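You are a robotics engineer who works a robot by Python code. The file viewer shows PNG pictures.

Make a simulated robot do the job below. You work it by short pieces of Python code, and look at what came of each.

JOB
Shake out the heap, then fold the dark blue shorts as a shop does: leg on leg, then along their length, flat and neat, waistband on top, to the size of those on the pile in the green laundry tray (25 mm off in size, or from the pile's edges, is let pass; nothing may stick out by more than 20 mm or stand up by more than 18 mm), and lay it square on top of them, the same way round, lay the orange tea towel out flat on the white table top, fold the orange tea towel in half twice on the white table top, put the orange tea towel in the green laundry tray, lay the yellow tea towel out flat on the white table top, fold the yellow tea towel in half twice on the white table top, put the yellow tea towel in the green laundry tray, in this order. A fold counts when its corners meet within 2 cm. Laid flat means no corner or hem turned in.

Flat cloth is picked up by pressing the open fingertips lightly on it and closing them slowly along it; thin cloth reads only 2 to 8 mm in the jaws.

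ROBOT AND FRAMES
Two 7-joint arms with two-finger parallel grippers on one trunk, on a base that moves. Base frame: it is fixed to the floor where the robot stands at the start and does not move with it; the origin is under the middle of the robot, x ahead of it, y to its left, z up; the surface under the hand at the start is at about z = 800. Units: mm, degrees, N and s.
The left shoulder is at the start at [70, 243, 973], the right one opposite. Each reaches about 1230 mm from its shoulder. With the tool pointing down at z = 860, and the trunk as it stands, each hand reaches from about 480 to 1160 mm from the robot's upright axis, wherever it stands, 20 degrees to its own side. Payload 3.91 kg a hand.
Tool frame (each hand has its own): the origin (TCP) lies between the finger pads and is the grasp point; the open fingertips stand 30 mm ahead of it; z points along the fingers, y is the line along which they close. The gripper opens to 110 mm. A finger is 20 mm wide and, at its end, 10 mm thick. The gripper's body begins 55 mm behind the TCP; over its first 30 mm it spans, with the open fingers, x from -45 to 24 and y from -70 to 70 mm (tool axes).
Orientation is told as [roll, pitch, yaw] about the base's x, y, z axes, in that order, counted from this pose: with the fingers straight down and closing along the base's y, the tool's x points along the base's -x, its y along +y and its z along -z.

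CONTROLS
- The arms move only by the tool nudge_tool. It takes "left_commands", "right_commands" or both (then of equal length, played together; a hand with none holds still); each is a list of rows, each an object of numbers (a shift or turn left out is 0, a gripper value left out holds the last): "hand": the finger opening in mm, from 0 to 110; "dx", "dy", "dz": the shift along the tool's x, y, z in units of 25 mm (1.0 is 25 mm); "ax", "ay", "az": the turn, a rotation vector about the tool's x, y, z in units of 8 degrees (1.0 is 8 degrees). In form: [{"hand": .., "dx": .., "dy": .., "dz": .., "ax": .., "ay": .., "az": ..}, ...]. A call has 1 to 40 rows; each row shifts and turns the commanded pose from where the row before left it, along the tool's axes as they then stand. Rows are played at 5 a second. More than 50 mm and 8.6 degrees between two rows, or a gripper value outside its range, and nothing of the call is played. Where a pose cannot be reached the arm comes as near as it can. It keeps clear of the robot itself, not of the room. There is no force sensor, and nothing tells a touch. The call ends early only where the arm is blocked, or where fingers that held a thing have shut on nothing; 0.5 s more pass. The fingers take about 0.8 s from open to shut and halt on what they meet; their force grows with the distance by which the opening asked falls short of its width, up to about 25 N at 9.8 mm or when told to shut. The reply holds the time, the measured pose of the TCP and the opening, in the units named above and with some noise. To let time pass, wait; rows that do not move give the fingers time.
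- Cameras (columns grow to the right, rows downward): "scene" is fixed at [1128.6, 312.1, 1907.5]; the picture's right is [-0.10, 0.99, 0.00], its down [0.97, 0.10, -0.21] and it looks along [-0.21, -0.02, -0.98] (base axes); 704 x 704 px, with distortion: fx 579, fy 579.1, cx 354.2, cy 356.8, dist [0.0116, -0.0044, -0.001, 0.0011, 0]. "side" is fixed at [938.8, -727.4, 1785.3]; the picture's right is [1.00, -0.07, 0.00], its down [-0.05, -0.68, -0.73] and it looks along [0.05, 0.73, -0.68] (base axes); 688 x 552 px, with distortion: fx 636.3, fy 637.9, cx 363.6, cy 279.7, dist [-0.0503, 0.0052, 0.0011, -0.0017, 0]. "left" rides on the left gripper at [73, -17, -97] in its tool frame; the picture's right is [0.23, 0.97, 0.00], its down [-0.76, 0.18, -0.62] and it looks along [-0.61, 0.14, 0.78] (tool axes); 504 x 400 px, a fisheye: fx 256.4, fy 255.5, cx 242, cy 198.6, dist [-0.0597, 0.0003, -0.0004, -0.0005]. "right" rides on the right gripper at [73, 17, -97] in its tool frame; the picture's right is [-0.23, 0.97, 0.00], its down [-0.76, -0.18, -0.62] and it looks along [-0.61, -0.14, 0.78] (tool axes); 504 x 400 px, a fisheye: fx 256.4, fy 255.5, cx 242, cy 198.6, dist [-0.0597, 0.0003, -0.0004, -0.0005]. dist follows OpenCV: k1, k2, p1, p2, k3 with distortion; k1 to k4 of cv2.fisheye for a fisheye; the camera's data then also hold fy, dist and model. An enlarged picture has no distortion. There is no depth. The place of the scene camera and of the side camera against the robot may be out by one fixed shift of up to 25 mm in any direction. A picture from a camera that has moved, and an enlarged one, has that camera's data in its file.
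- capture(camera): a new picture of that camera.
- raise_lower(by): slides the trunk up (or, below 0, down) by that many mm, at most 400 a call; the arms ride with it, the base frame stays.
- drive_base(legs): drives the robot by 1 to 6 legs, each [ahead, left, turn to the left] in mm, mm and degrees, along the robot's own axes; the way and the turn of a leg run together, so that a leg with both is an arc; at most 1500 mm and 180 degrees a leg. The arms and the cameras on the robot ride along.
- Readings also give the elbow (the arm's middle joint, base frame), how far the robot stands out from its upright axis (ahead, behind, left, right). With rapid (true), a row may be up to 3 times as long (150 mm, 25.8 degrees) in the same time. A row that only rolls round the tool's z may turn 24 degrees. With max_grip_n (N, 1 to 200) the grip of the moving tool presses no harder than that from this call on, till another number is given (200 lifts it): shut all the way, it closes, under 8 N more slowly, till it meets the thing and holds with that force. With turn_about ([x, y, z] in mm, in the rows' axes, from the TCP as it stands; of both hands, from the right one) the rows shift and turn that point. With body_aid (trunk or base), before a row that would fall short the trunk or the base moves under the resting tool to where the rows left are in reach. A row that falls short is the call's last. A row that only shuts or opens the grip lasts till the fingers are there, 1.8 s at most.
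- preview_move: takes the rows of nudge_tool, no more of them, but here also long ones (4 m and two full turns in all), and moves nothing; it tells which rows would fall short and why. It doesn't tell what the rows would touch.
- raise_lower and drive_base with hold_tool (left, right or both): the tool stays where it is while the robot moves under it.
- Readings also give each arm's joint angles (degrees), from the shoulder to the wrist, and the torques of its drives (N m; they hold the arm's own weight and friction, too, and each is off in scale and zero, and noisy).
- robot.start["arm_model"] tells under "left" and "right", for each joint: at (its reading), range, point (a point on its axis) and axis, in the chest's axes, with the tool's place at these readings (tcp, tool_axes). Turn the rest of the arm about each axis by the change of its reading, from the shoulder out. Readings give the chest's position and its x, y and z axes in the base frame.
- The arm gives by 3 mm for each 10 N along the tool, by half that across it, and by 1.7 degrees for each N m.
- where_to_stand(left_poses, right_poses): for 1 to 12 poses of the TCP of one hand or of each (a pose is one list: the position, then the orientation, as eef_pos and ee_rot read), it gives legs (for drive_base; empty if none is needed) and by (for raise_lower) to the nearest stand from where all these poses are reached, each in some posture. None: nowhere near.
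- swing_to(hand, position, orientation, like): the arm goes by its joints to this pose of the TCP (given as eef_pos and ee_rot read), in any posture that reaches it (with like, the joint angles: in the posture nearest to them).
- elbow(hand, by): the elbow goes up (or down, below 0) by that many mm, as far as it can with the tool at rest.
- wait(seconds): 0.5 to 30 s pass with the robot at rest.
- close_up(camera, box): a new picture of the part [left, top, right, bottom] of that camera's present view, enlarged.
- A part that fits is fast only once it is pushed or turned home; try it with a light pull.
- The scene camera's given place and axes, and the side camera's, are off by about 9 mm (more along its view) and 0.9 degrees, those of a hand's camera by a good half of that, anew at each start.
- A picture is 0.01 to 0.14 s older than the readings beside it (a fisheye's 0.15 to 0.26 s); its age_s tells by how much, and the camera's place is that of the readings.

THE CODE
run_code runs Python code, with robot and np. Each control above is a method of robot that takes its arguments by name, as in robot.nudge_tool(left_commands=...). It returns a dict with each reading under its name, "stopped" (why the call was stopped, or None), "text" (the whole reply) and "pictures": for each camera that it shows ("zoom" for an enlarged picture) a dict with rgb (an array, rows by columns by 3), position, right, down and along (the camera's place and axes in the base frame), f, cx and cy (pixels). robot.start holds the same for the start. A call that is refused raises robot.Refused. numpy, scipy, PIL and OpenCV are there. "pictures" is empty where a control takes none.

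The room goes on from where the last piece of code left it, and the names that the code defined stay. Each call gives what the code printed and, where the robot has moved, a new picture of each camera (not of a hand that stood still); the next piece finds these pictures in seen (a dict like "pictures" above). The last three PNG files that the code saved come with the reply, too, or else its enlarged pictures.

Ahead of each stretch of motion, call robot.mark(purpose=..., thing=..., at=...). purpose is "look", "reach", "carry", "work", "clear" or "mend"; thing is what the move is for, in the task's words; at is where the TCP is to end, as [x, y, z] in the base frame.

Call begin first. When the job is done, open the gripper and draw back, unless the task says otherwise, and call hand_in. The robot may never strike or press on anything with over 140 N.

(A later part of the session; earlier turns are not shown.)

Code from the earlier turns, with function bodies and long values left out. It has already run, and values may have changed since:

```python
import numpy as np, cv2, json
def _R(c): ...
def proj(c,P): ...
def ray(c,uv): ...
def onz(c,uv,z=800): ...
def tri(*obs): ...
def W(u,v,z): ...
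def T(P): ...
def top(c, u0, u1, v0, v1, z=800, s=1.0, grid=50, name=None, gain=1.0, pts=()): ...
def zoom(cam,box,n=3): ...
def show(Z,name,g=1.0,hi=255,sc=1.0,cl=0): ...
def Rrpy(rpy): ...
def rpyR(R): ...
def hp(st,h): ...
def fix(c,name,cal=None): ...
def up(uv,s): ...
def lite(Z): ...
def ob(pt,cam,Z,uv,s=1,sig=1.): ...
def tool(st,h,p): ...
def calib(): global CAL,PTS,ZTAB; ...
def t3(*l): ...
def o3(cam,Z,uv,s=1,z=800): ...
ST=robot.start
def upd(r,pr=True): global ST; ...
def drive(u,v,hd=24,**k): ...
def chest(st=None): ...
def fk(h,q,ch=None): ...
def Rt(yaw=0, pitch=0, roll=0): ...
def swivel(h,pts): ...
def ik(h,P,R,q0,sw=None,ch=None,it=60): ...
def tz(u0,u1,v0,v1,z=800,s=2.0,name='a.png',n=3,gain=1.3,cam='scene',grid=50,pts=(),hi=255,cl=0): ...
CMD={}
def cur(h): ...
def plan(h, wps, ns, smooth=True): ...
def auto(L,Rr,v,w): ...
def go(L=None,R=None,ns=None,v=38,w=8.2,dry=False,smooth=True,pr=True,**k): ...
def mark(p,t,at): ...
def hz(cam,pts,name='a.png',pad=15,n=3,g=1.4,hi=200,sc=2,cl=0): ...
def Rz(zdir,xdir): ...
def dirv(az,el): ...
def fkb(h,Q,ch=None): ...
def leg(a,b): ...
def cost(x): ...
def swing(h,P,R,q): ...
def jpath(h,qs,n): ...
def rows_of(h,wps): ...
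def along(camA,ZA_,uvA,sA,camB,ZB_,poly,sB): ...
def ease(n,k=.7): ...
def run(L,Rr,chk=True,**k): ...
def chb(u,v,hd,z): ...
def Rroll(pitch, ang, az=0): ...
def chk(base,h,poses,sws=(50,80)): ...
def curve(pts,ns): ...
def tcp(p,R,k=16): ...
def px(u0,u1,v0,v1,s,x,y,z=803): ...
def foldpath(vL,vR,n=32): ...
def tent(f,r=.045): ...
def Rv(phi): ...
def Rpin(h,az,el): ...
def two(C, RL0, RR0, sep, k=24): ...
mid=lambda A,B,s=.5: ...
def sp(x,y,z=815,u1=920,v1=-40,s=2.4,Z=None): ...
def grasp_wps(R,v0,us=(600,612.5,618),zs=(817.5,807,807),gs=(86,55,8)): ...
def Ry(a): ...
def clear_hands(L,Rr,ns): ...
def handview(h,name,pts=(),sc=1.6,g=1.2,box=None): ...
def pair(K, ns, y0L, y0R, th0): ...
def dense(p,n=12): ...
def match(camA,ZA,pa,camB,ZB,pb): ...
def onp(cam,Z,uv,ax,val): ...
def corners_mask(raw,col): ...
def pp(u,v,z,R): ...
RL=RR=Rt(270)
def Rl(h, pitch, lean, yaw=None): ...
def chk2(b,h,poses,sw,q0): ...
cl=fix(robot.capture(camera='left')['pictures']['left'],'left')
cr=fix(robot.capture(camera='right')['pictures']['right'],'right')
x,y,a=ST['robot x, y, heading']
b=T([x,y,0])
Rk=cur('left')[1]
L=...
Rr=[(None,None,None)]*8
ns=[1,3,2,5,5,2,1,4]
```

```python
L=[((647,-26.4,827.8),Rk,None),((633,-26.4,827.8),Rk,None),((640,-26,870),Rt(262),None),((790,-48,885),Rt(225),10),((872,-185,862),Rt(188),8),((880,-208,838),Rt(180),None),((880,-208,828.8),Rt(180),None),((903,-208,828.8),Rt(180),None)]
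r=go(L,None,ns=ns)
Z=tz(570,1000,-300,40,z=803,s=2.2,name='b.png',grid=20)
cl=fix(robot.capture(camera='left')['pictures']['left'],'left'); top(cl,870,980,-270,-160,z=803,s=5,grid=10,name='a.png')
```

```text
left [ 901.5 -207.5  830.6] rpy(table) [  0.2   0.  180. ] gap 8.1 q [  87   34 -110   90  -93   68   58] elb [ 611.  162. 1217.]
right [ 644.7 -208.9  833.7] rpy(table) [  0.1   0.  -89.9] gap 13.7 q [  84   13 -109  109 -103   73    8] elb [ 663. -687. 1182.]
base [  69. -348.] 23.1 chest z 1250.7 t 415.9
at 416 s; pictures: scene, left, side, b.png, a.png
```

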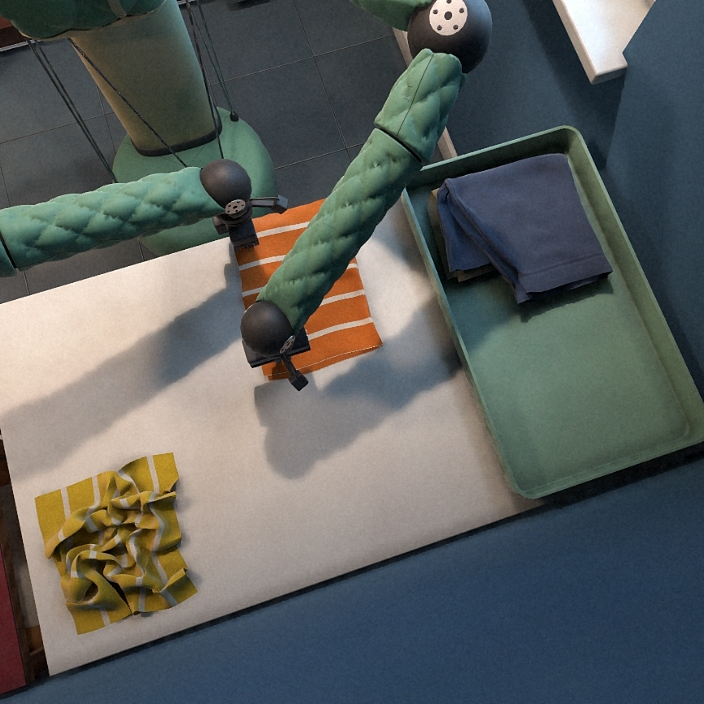

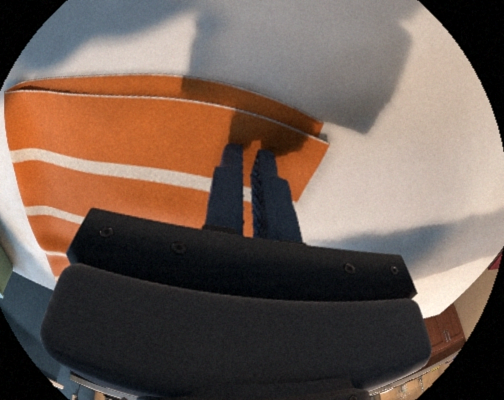

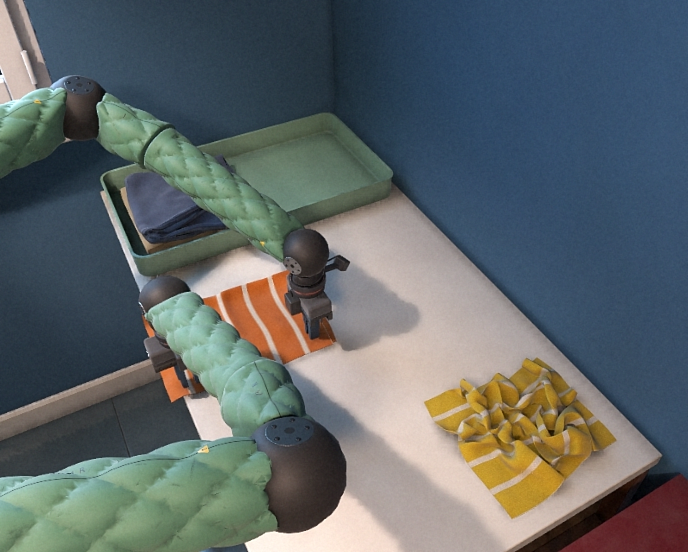

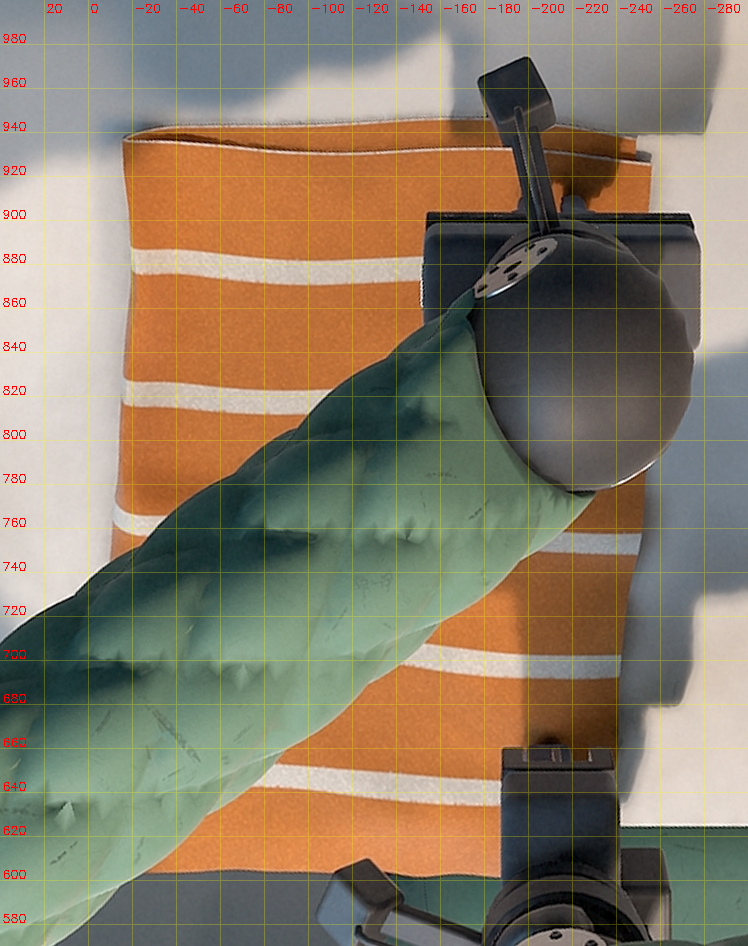

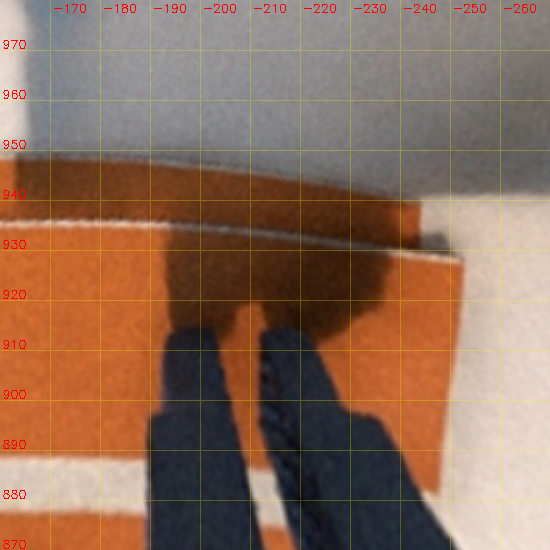

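```python
L=[((909,-208,827.8),Rt(180),None),((909,-206,845),Rt(180),None),((880,-180,885),Rt(170),20)]
Rr=[(None,None,None),((646,-209,845),RR,None),((640,-212,880),RR,24)]
r=go(L,Rr,ns=[2,1,2],pr=False)
mark('reach','orange tea towel',(600,-17,828))
x,y,a=ST['robot x, y, heading']; b=T([x,y,0])
r=drive(15,b[1],hd=a); CMD.clear()
PIT=42; GL=Rl('left',PIT,14); GR=Rl('right',PIT,14)
def tipw(u,v,z,R): return tcp((u,v,z),R,30)
L=[((760,-70,900),Rt(140,10),34),((640,-10,890),mid(Rt(140,10),GL,.65),46),(tipw(596,-17,830,GL),GL,48)]
Rr=[((580,-216,880),mid(RR,GR,.4),36),((572,-219,868),mid(RR,GR,.85),46),(tipw(596,-213,830,GR),GR,48)]
ns=[5,6,4]; print(clear_hands(L,Rr,ns)); go(L,Rr,ns=ns,dry=True)
```

```text
left [ 820.9 -176.9  887.9] rpy(table) [0.000e+00 1.000e-01 1.704e+02] gap 20.0 q [  91   39 -109   97  -92   71   49] elb [ 529.  203. 1246.]
right [ 581.5 -209.6  881. ] rpy(table) [  0.1  -0.1 -89.7] gap 23.7 q [  86   14 -106  112 -100   76    9] elb [ 610. -693. 1208.]
base [  13. -348.] 23.1 chest z 1250.8 t 419.6
[102  98  99 103 100  94  91  92  96 101  84  68  56  51  52]
rows [5, 6, 4] max step 27.9
every row is in reach
at 420 s; pictures: scene, right, left, side
```

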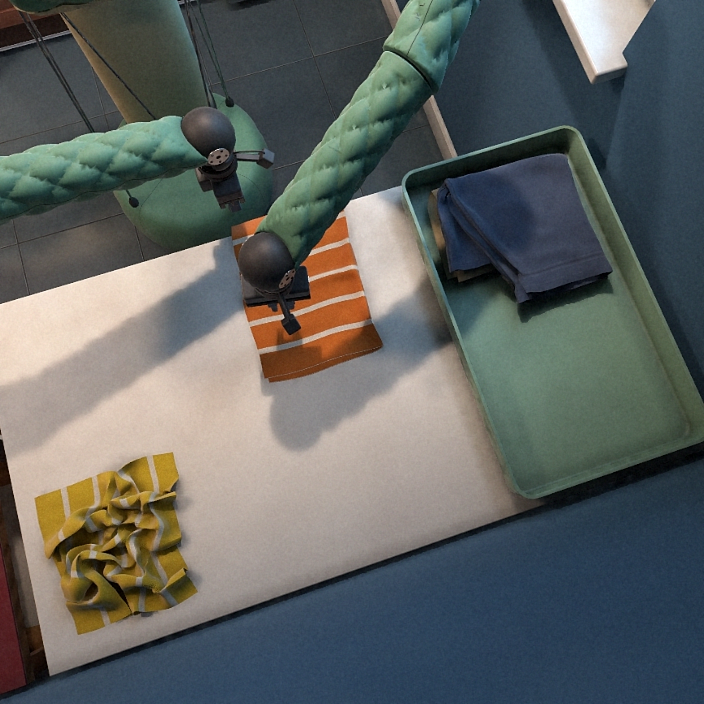

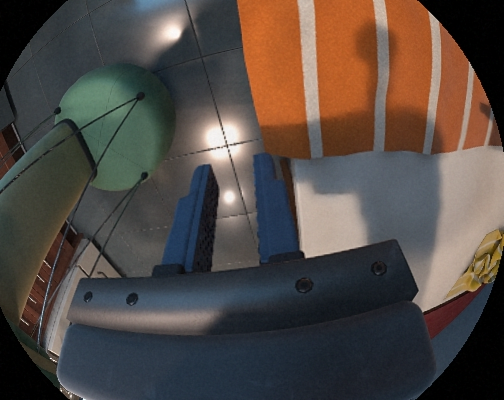

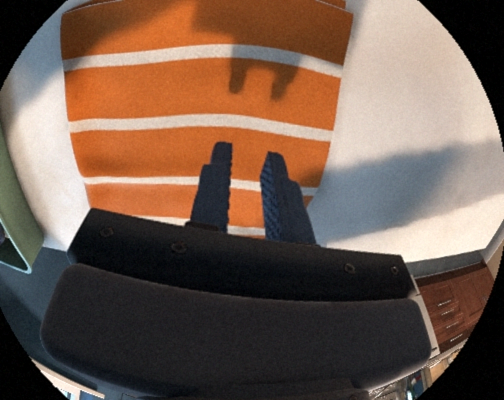

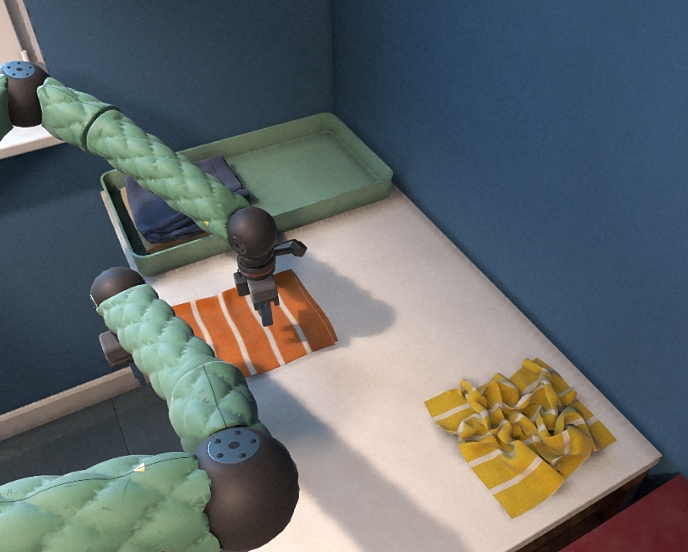

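```python
r=go(L,Rr,ns=ns)
Z=tz(570,1000,-300,40,z=803,s=2.2,name='b.png',grid=20)
cl=fix(robot.capture(camera='left')['pictures']['left'],'left'); cr=fix(robot.capture(camera='right')['pictures']['right'],'right')
top(cl,570,680,-70,40,z=802,s=5,grid=10,name='a.png'); top(cr,570,680,-270,-160,z=802,s=5,grid=10,name='c.png')
```

```text
left [578.5  -9.9 850.7] rpy(table) [-42.7  10.5  80.6] gap 45.9 q [  70   80 -106  135 -164   41   -6] elb [ 205.  420. 1198.]
right [ 578.2 -220.9  850.5] rpy(table) [ 42.9  10.6 -80.5] gap 47.7 q [  84   16 -117  124 -158   78   32] elb [ 602. -710. 1174.]
base [  13. -348.] 23.1 chest z 1250.2 t 424.1
at 424 s; pictures: scene, right, left, side, b.png, a.png, c.png
```

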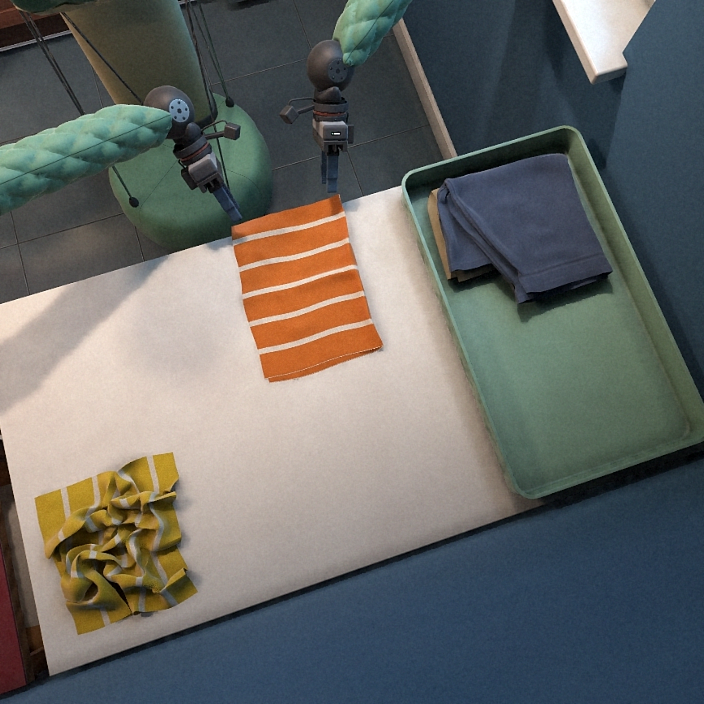

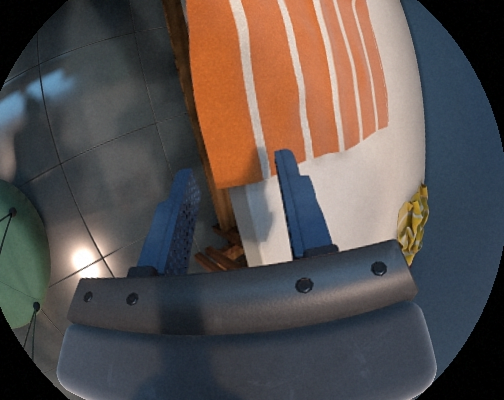

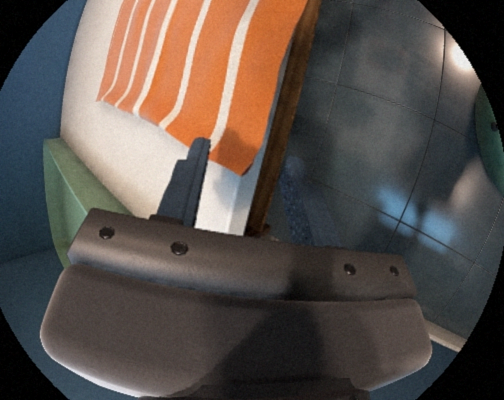

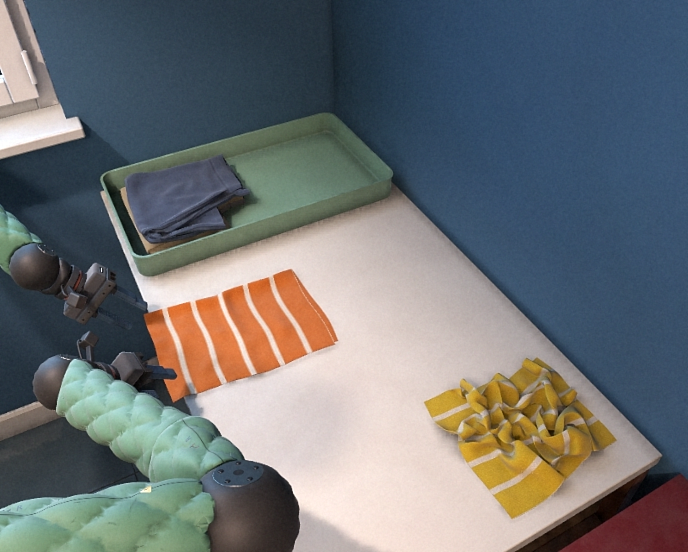

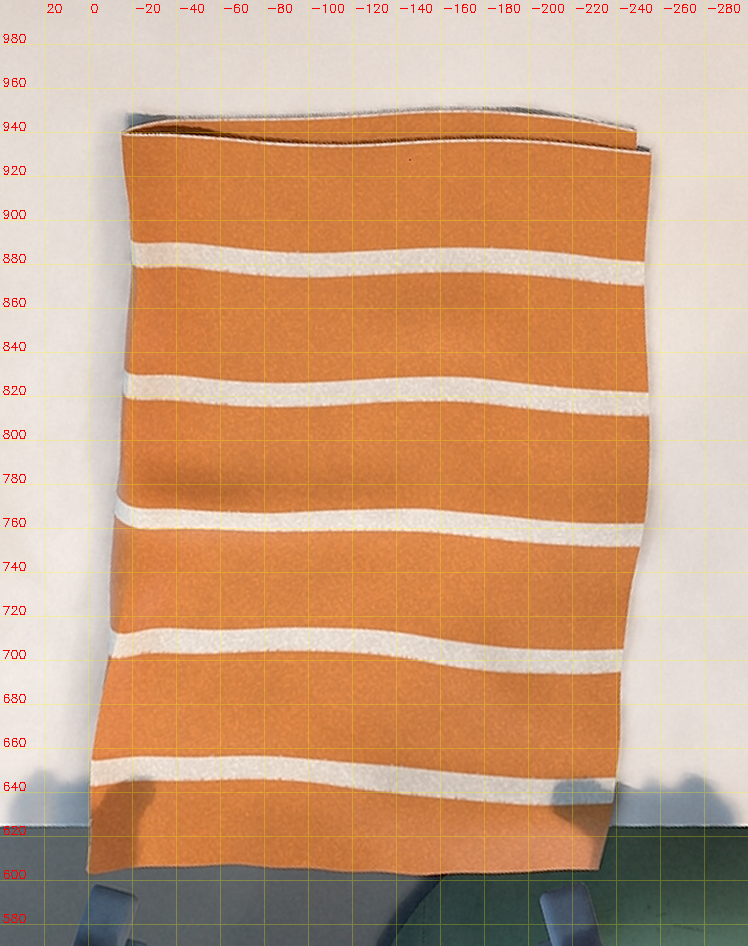

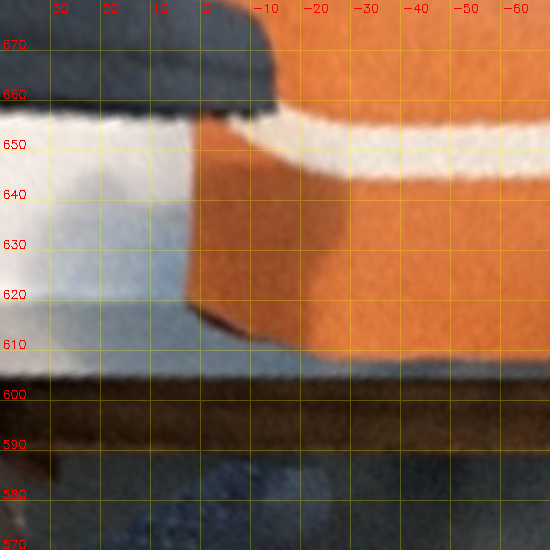

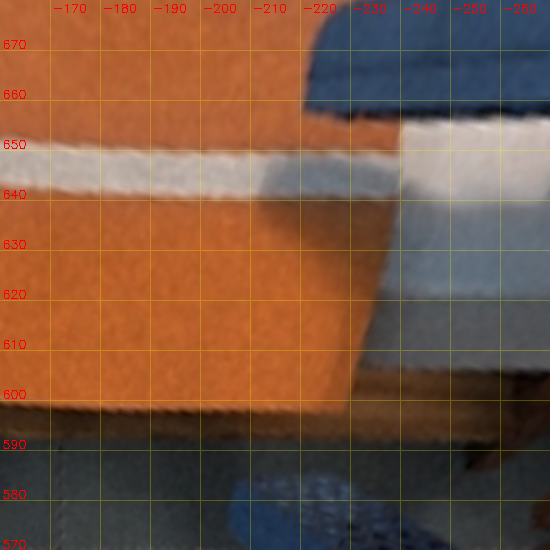

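```python
Zr=zoom('right',[180,110,290,220]); show(Zr,'a.png',g=1.4)
Zl=zoom('left',[180,100,290,210]); show(Zl,'b.png',g=1.4)
Zs=zoom('side',[135,350,215,414]); show(Zs,'c.png',g=1.6)
```

```text
at 424 s; pictures: a.png, b.png, c.png
```

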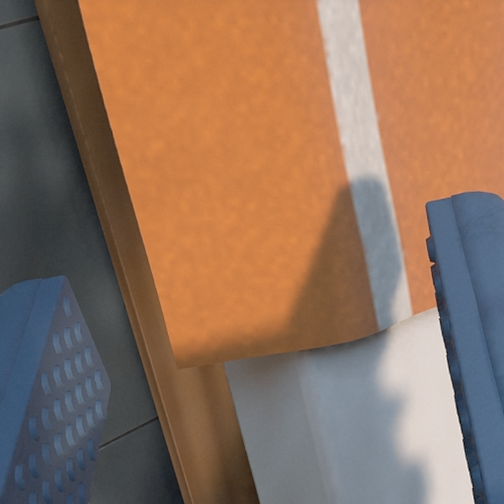

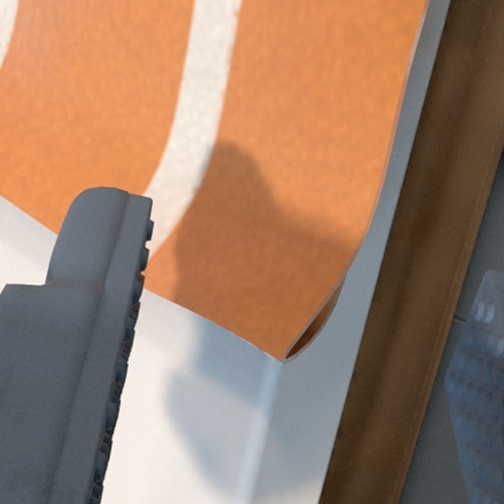

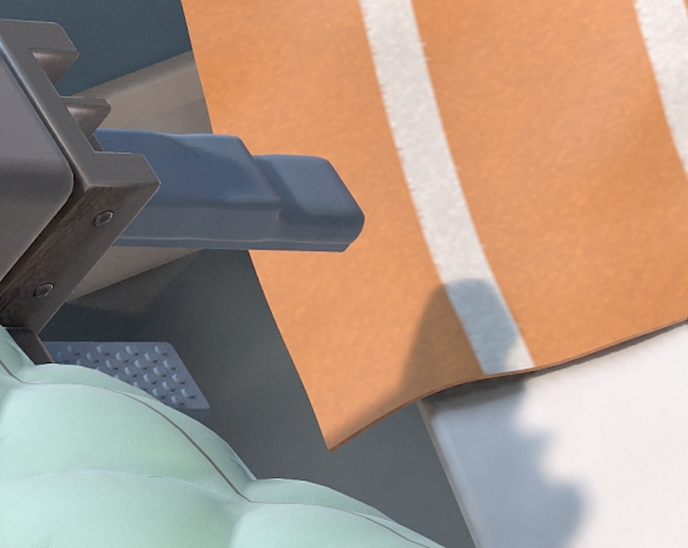

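```python
mark('reach','orange tea towel',(600,-6,826))
def seq(R,v,dz):
    K=[(618,806,48),(632.2,793,48),(632.2,786.7,48),(620.2,786.7,48),(621,790.5,48),(628.8,792.5,48),(626.1,800,30),(619.1,804.5,8),(619.1,804.5,0)]
    return [(tipw(u,v,z+dz,R),R,g) for u,z,g in K]
L=seq(GL,-13,-2); Rr=seq(GR,-212,0); ns=[2,1,1,3,1,1,3,3,1]
go(L,Rr,ns=ns,dry=True,smooth=False)
```

```text
rows [2, 1, 1, 3, 1, 1, 3, 3, 1] max step 19.3
every row is in reach
at 424 s; pictures: scene, side
```

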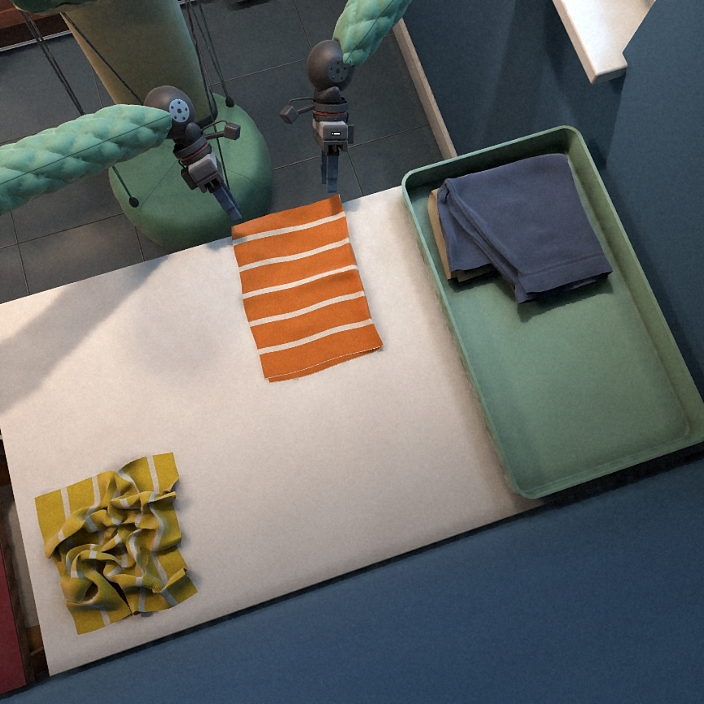

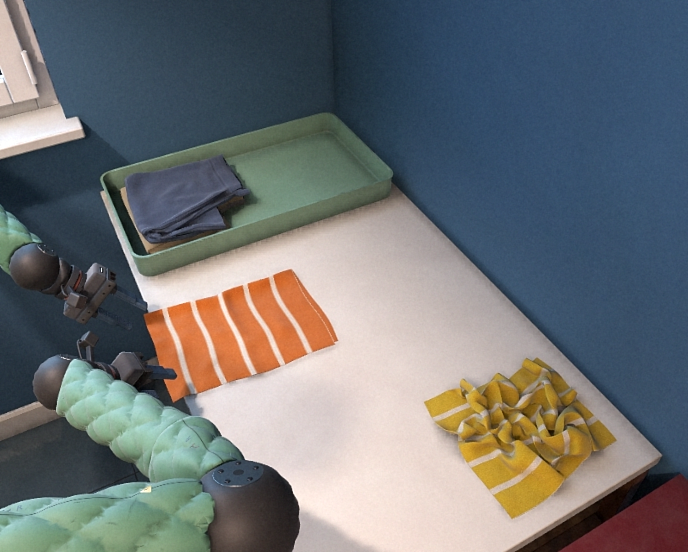

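```python
r=go(L[:4],Rr[:4],ns=ns[:4],smooth=False)
for h in('left','right'):
    P,R=hp(ST,h); print(h,'tips',T(P+30*R[:,2]).round(1))
Zr=zoom('right',[160,110,320,270]); show(Zr,'a.png',g=1.4)
Zl=zoom('left',[170,100,330,260]); show(Zl,'b.png',g=1.4)
Zs=zoom('side',[135,350,225,422]); show(Zs,'c.png',g=1.6)
```

```text
left [603.   -5.5 807.1] rpy(table) [-43.2  10.4  80.5] gap 46.6 q [  45   77  -83  130 -165   40  -11] elb [ 205.  412. 1146.]
right [ 603.5 -220.1  809.3] rpy(table) [ 43.3  10.5 -80.4] gap 48.5 q [  82   15 -119  119 -161   74   31] elb [ 600. -708. 1155.]
base [  13. -348.] 23.1 chest z 1250.6 t 425.9
left tips [622.6 -12.8 785.6]
right tips [ 623.1 -212.7  787.8]
at 426 s; pictures: scene, right, left, side, a.png, b.png, c.png
```

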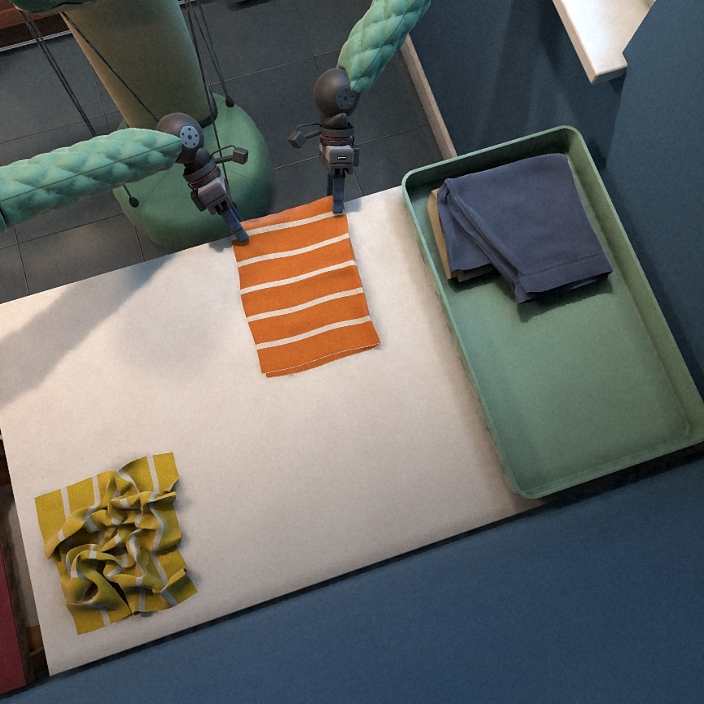

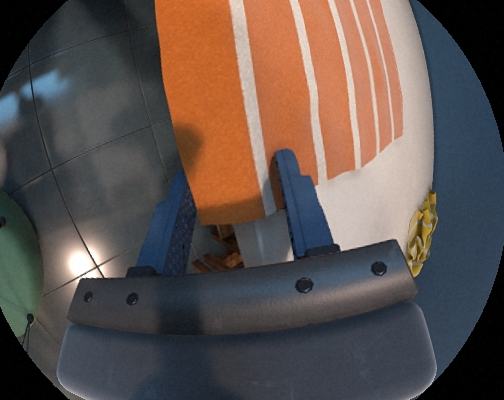

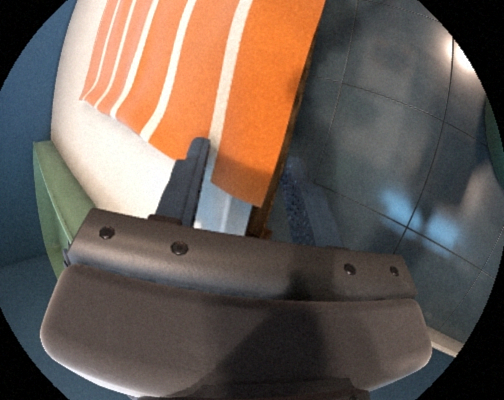

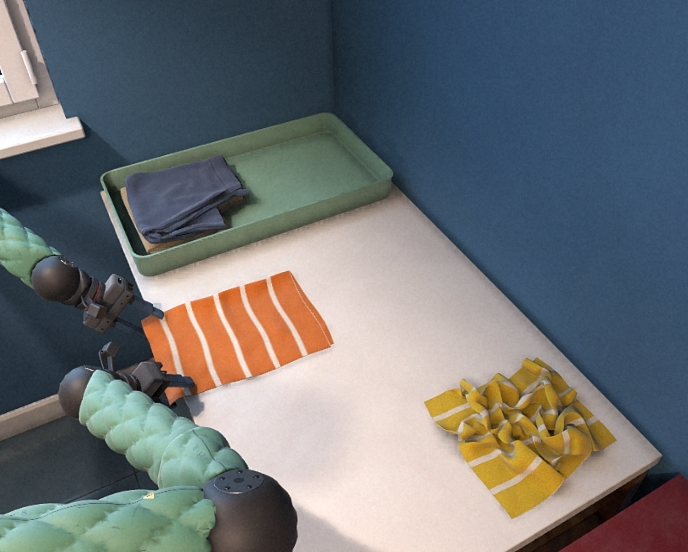

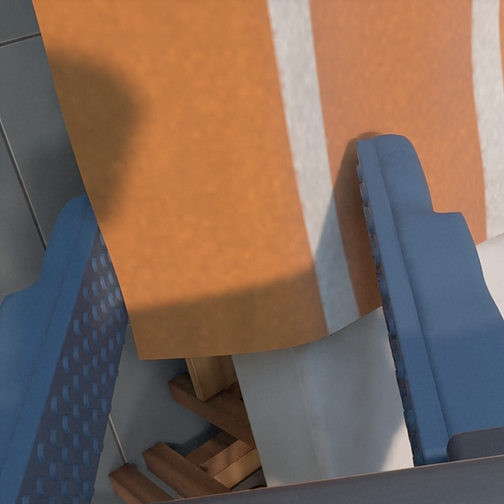

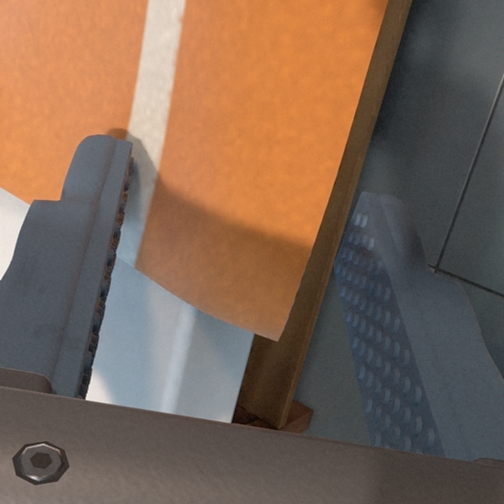

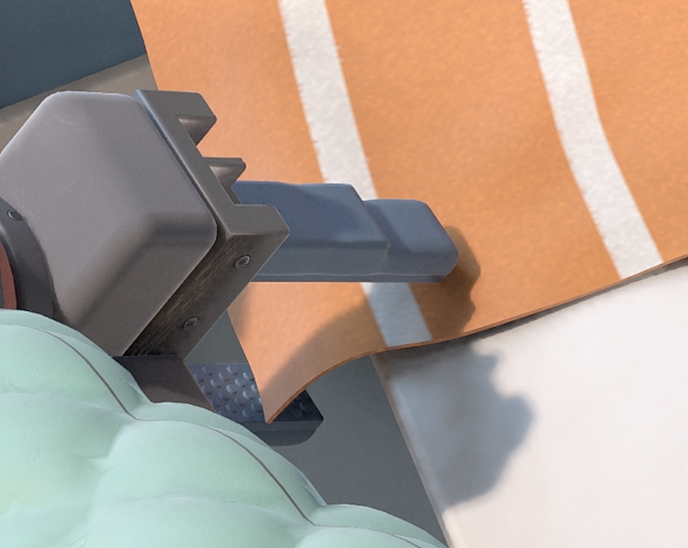

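```python
r=go(L[4:],Rr[4:],ns=ns[4:],smooth=False)
for h in('left','right'):
    P,R=hp(ST,h); print(h,'tips',T(P+30*R[:,2]).round(1))
Zr=zoom('right',[160,110,320,270]); show(Zr,'a.png',g=1.4)
Zs=zoom('side',[135,350,225,422]); show(Zs,'c.png',g=1.6)
Z=tz(570,1000,-300,40,z=803,s=2.2,name='b.png',grid=20)
```

```text
left [601.5  -6.1 824.7] rpy(table) [-43.   10.4  80.6] gap 3.3 q [  46   78  -82  131 -162   41  -12] elb [ 201.  414. 1154.]
right [ 601.3 -220.   825.5] rpy(table) [ 42.7  10.3 -80.5] gap 13.7 q [  82   16 -118  120 -159   75   31] elb [ 601. -711. 1165.]
base [  13. -348.] 23.1 chest z 1250.6 t 428.8
left tips [621.1 -13.3 803.1]
right tips [ 620.7 -212.7  803.8]
at 429 s; pictures: scene, right, left, side, a.png, c.png, b.png
```

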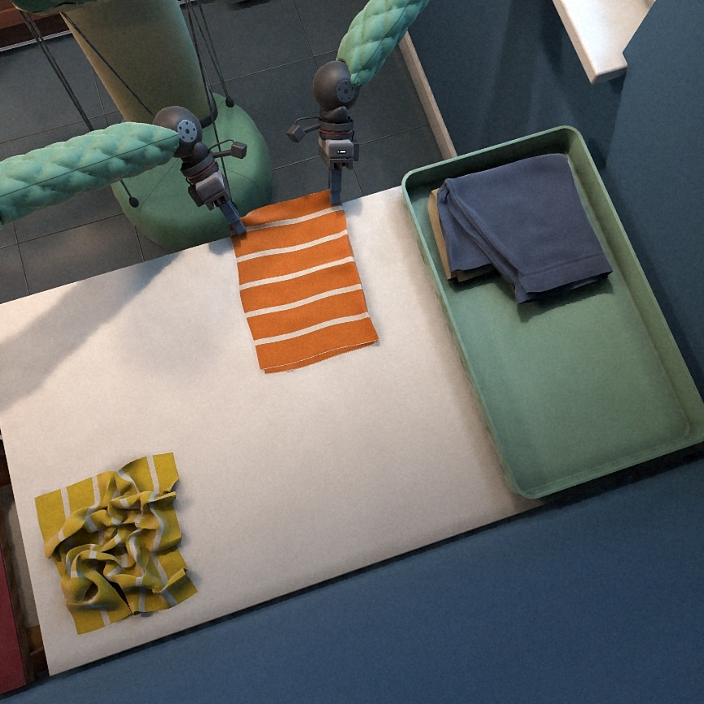

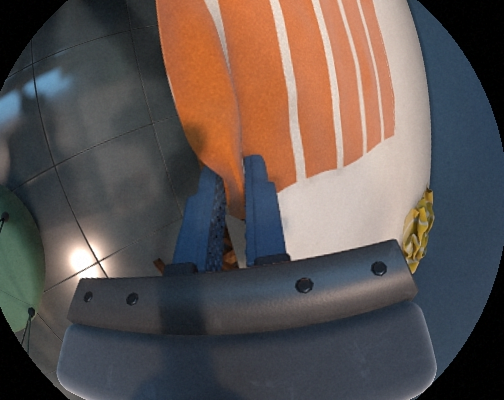

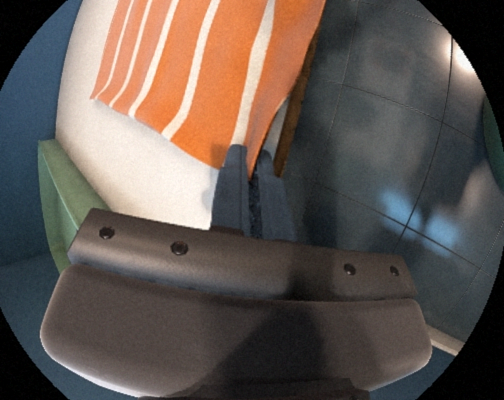

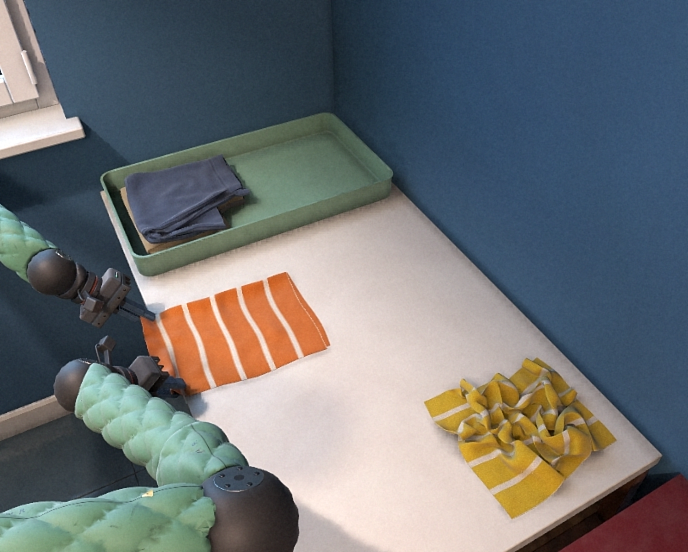

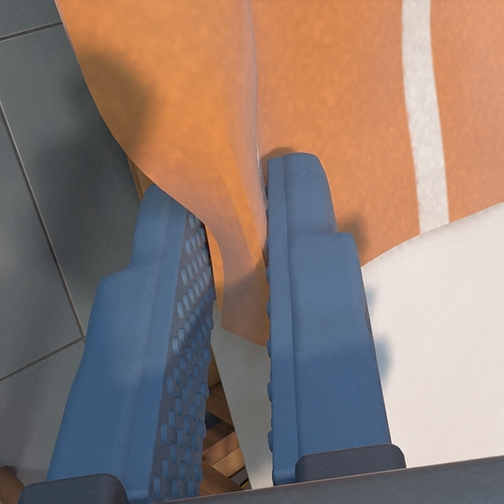

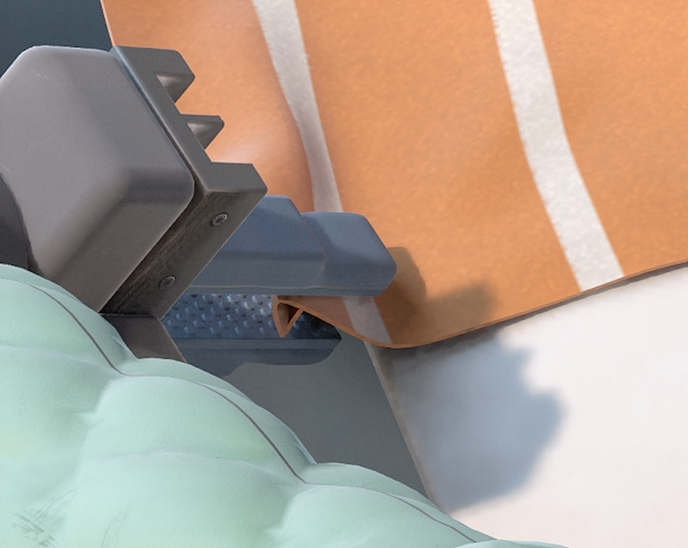

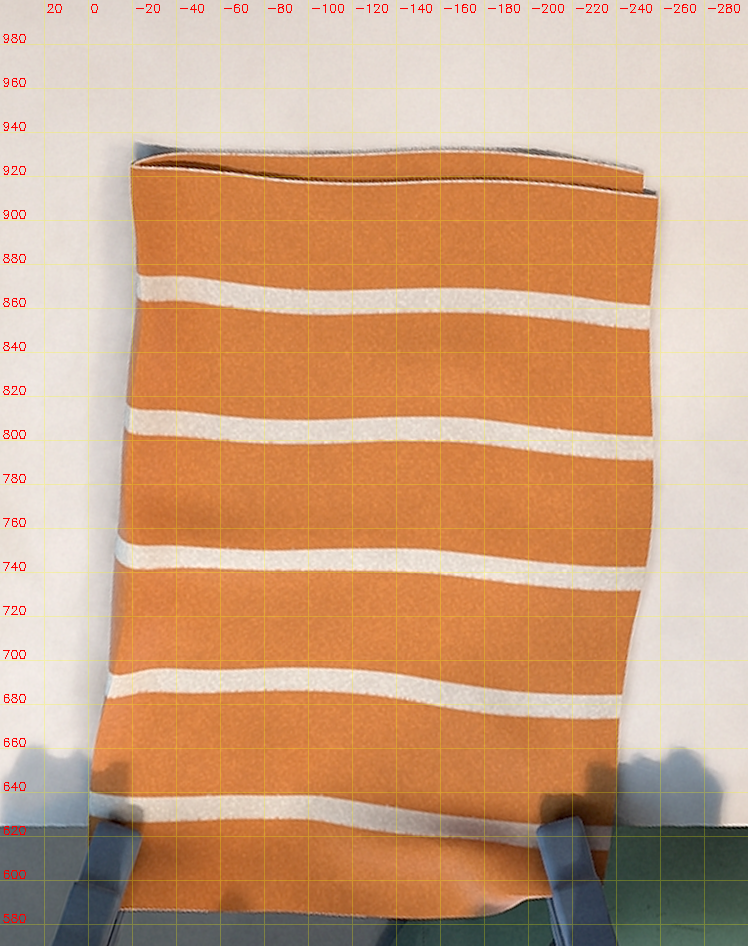

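```python
mark('mend','orange tea towel',(592,-220,835))
Rr=[(tipw(617,-212,806,GR),GR,26),(tipw(611,-212,813,GR),GR,24),(tipw(609.5,-212,815,GR),GR,6),(None,None,0)]
r=go(None,Rr,ns=[2,2,3,1],smooth=False)
Zr=zoom('right',[160,110,320,270]); show(Zr,'a.png',g=1.4)
Zs=zoom('side',[135,350,225,422]); show(Zs,'c.png',g=1.6)
Z=tz(570,1000,-300,40,z=803,s=2.2,name='b.png',grid=20)
```

```text
left [601.4  -5.9 824.6] rpy(table) [-43.   10.4  80.6] gap 3.3 q [  46   78  -82  131 -163   41  -12] elb [ 201.  414. 1154.]
right [ 591.6 -219.9  835.5] rpy(table) [ 43.   10.2 -80.4] gap 10.7 q [  83   15 -118  122 -159   76   31] elb [ 602. -708. 1170.]
base [  13. -348.] 23.1 chest z 1251.5 t 431.6
at 432 s; pictures: scene, right, side, a.png, c.png, b.png
```

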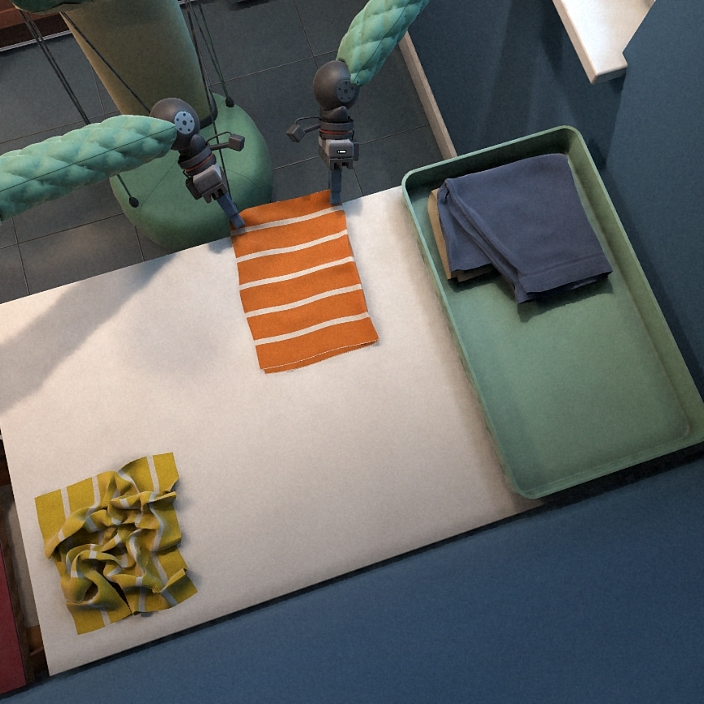

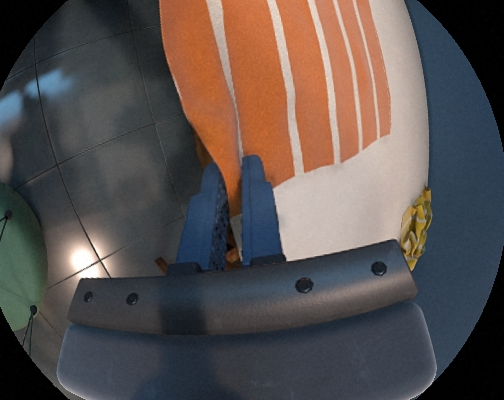

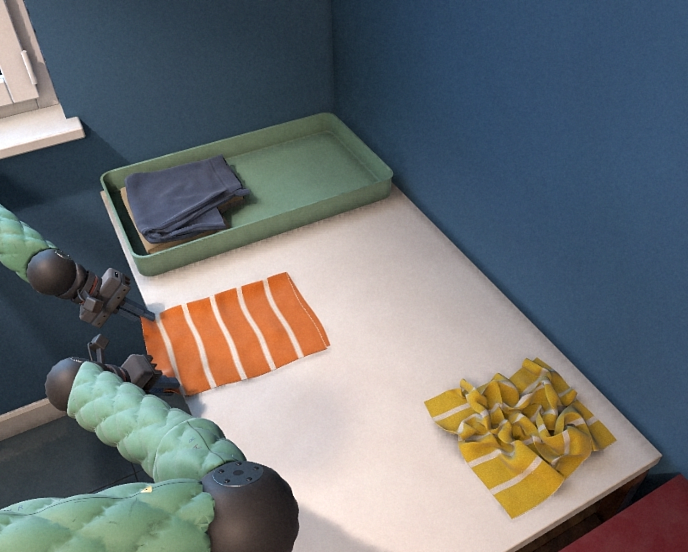

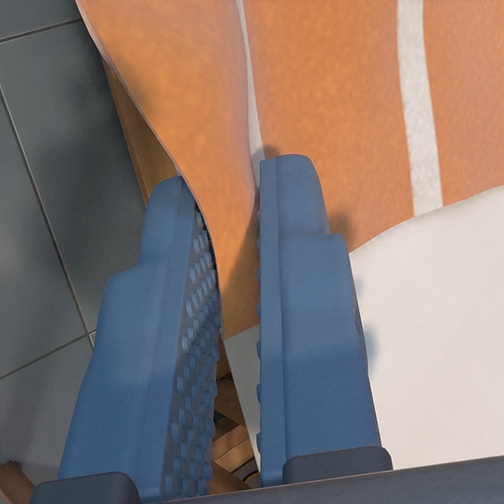

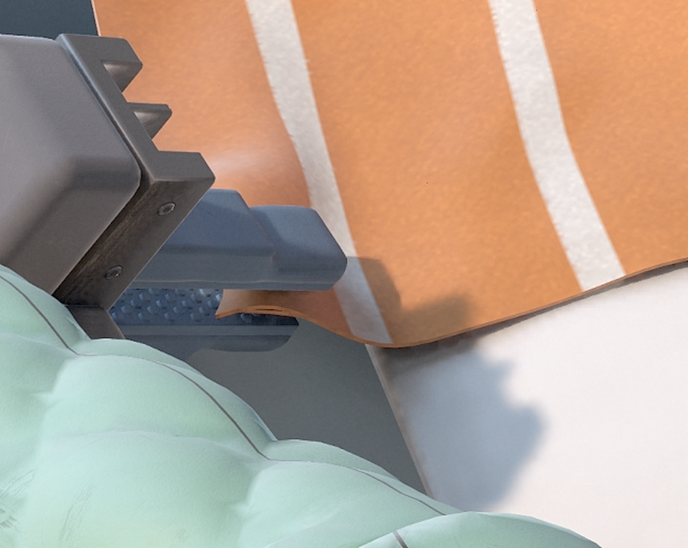

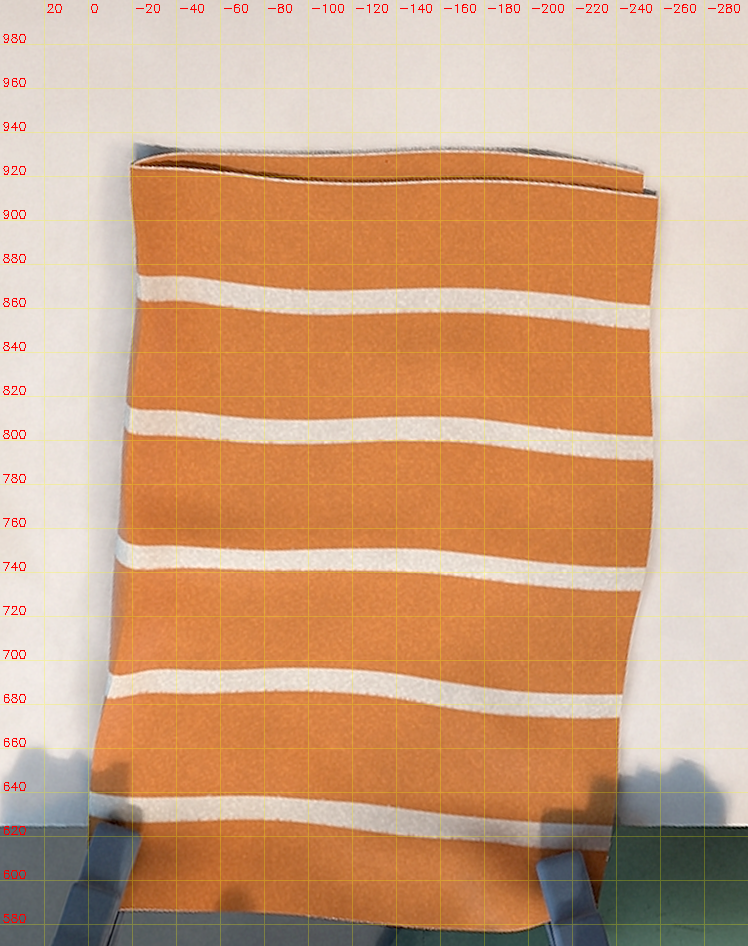

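```python
Zs=zoom('side',[150,375,200,410],n=5); show(Zs,'a.png',g=2.0,sc=1.4,cl=1.6)
Zr=zoom('right',[190,140,270,240],n=4); show(Zr,'b.png',g=2.0,sc=1.4)
c=fix(Zs,'side'); P,R=hp(ST,'right')
for nm,p in(('low tip out',(-10,-5.3,30)),('low tip in',(10,-5.3,30)),('low 15 out',(-10,-5.3,15)),('low 30 out',(-10,-5.3,0)),('up tip out',(-10,5.3,30)),('up tip b',(-10,-5.3,30))):
    for s in(1,-1):
        Q=P+R@np.array([p[0],s*p[1],p[2]]); print(nm,s,T(Q).round(1),(proj(c,Q)*1.4).round())
```

```text
low tip out 1 [ 608.8 -222.4  808.6] [480. 376.]
low tip out -1 [ 616.7 -222.4  815.7] [543. 302.]
low tip in 1 [ 605.5 -203.   812.1] [384. 228.]
low tip in -1 [ 613.4 -203.   819.2] [447. 153.]
low 15 out 1 [ 599.1 -226.   819.4] [370. 376.]
low 15 out -1 [ 606.9 -226.   826.5] [434. 300.]
low 30 out 1 [ 589.3 -229.7  830.2] [258. 375.]
low 30 out -1 [ 597.2 -229.6  837.3] [322. 299.]
up tip out 1 [ 616.7 -222.4  815.7] [543. 302.]
up tip out -1 [ 608.8 -222.4  808.6] [480. 376.]
up tip b 1 [ 608.8 -222.4  808.6] [480. 376.]
up tip b -1 [ 616.7 -222.4  815.7] [543. 302.]
at 432 s; pictures: a.png, b.png
```

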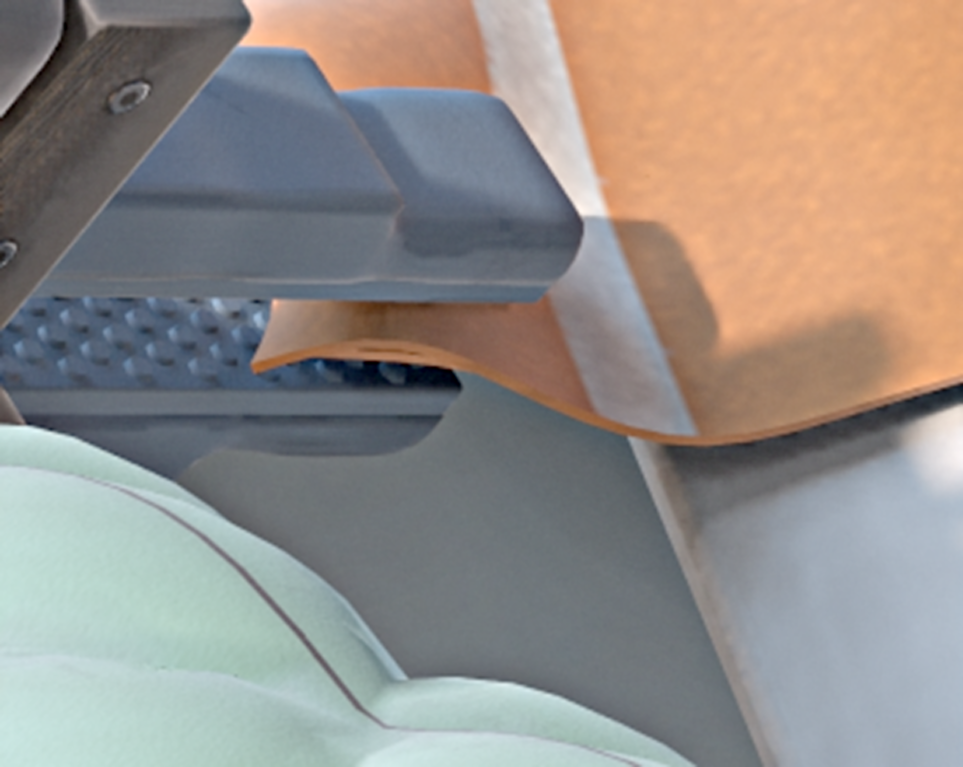

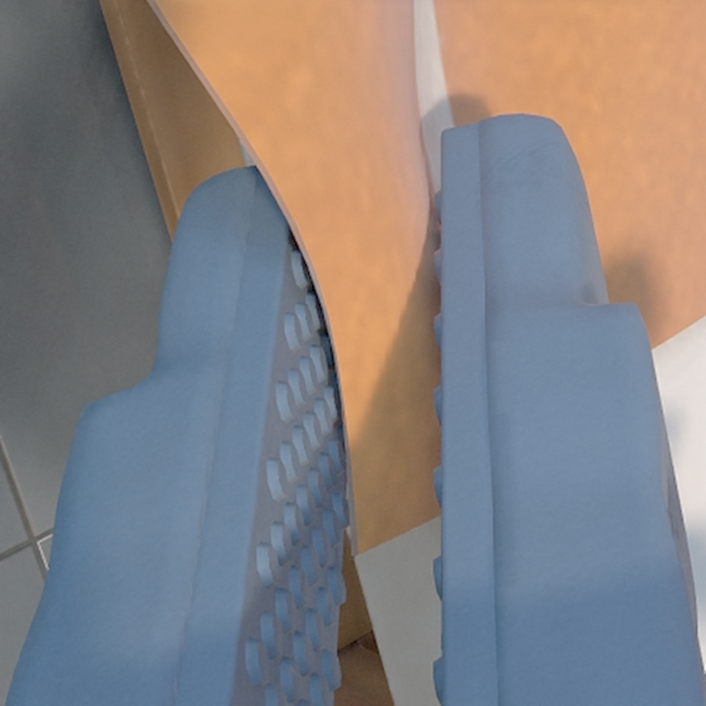

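```python
Rr=[(tipw(608,-212,817,GR),GR,15),(tipw(605,-212,820,GR),GR,13),(tipw(603.5,-212,821.5,GR),GR,0),(None,None,0)]
r=go(None,Rr,ns=[1,1,2,1],smooth=False)
Zs=zoom('side',[145,370,200,410],n=4); show(Zs,'a.png',g=2.0,sc=1.3,cl=1.5)
Zr=zoom('right',[170,110,300,240],n=3); show(Zr,'b.png',g=1.6)
```

```text
left [601.4  -5.9 824.6] rpy(table) [-43.   10.4  80.6] gap 3.3 q [  46   78  -82  131 -163   41  -12] elb [ 201.  414. 1154.]
right [ 585.6 -219.7  842.1] rpy(table) [ 42.8  10.2 -80.4] gap 2.6 q [  83   15 -118  123 -158   77   31] elb [ 603. -708. 1173.]
base [  13. -348.] 23.1 chest z 1251.5 t 432.7
at 433 s; pictures: scene, right, side, a.png, b.png
```

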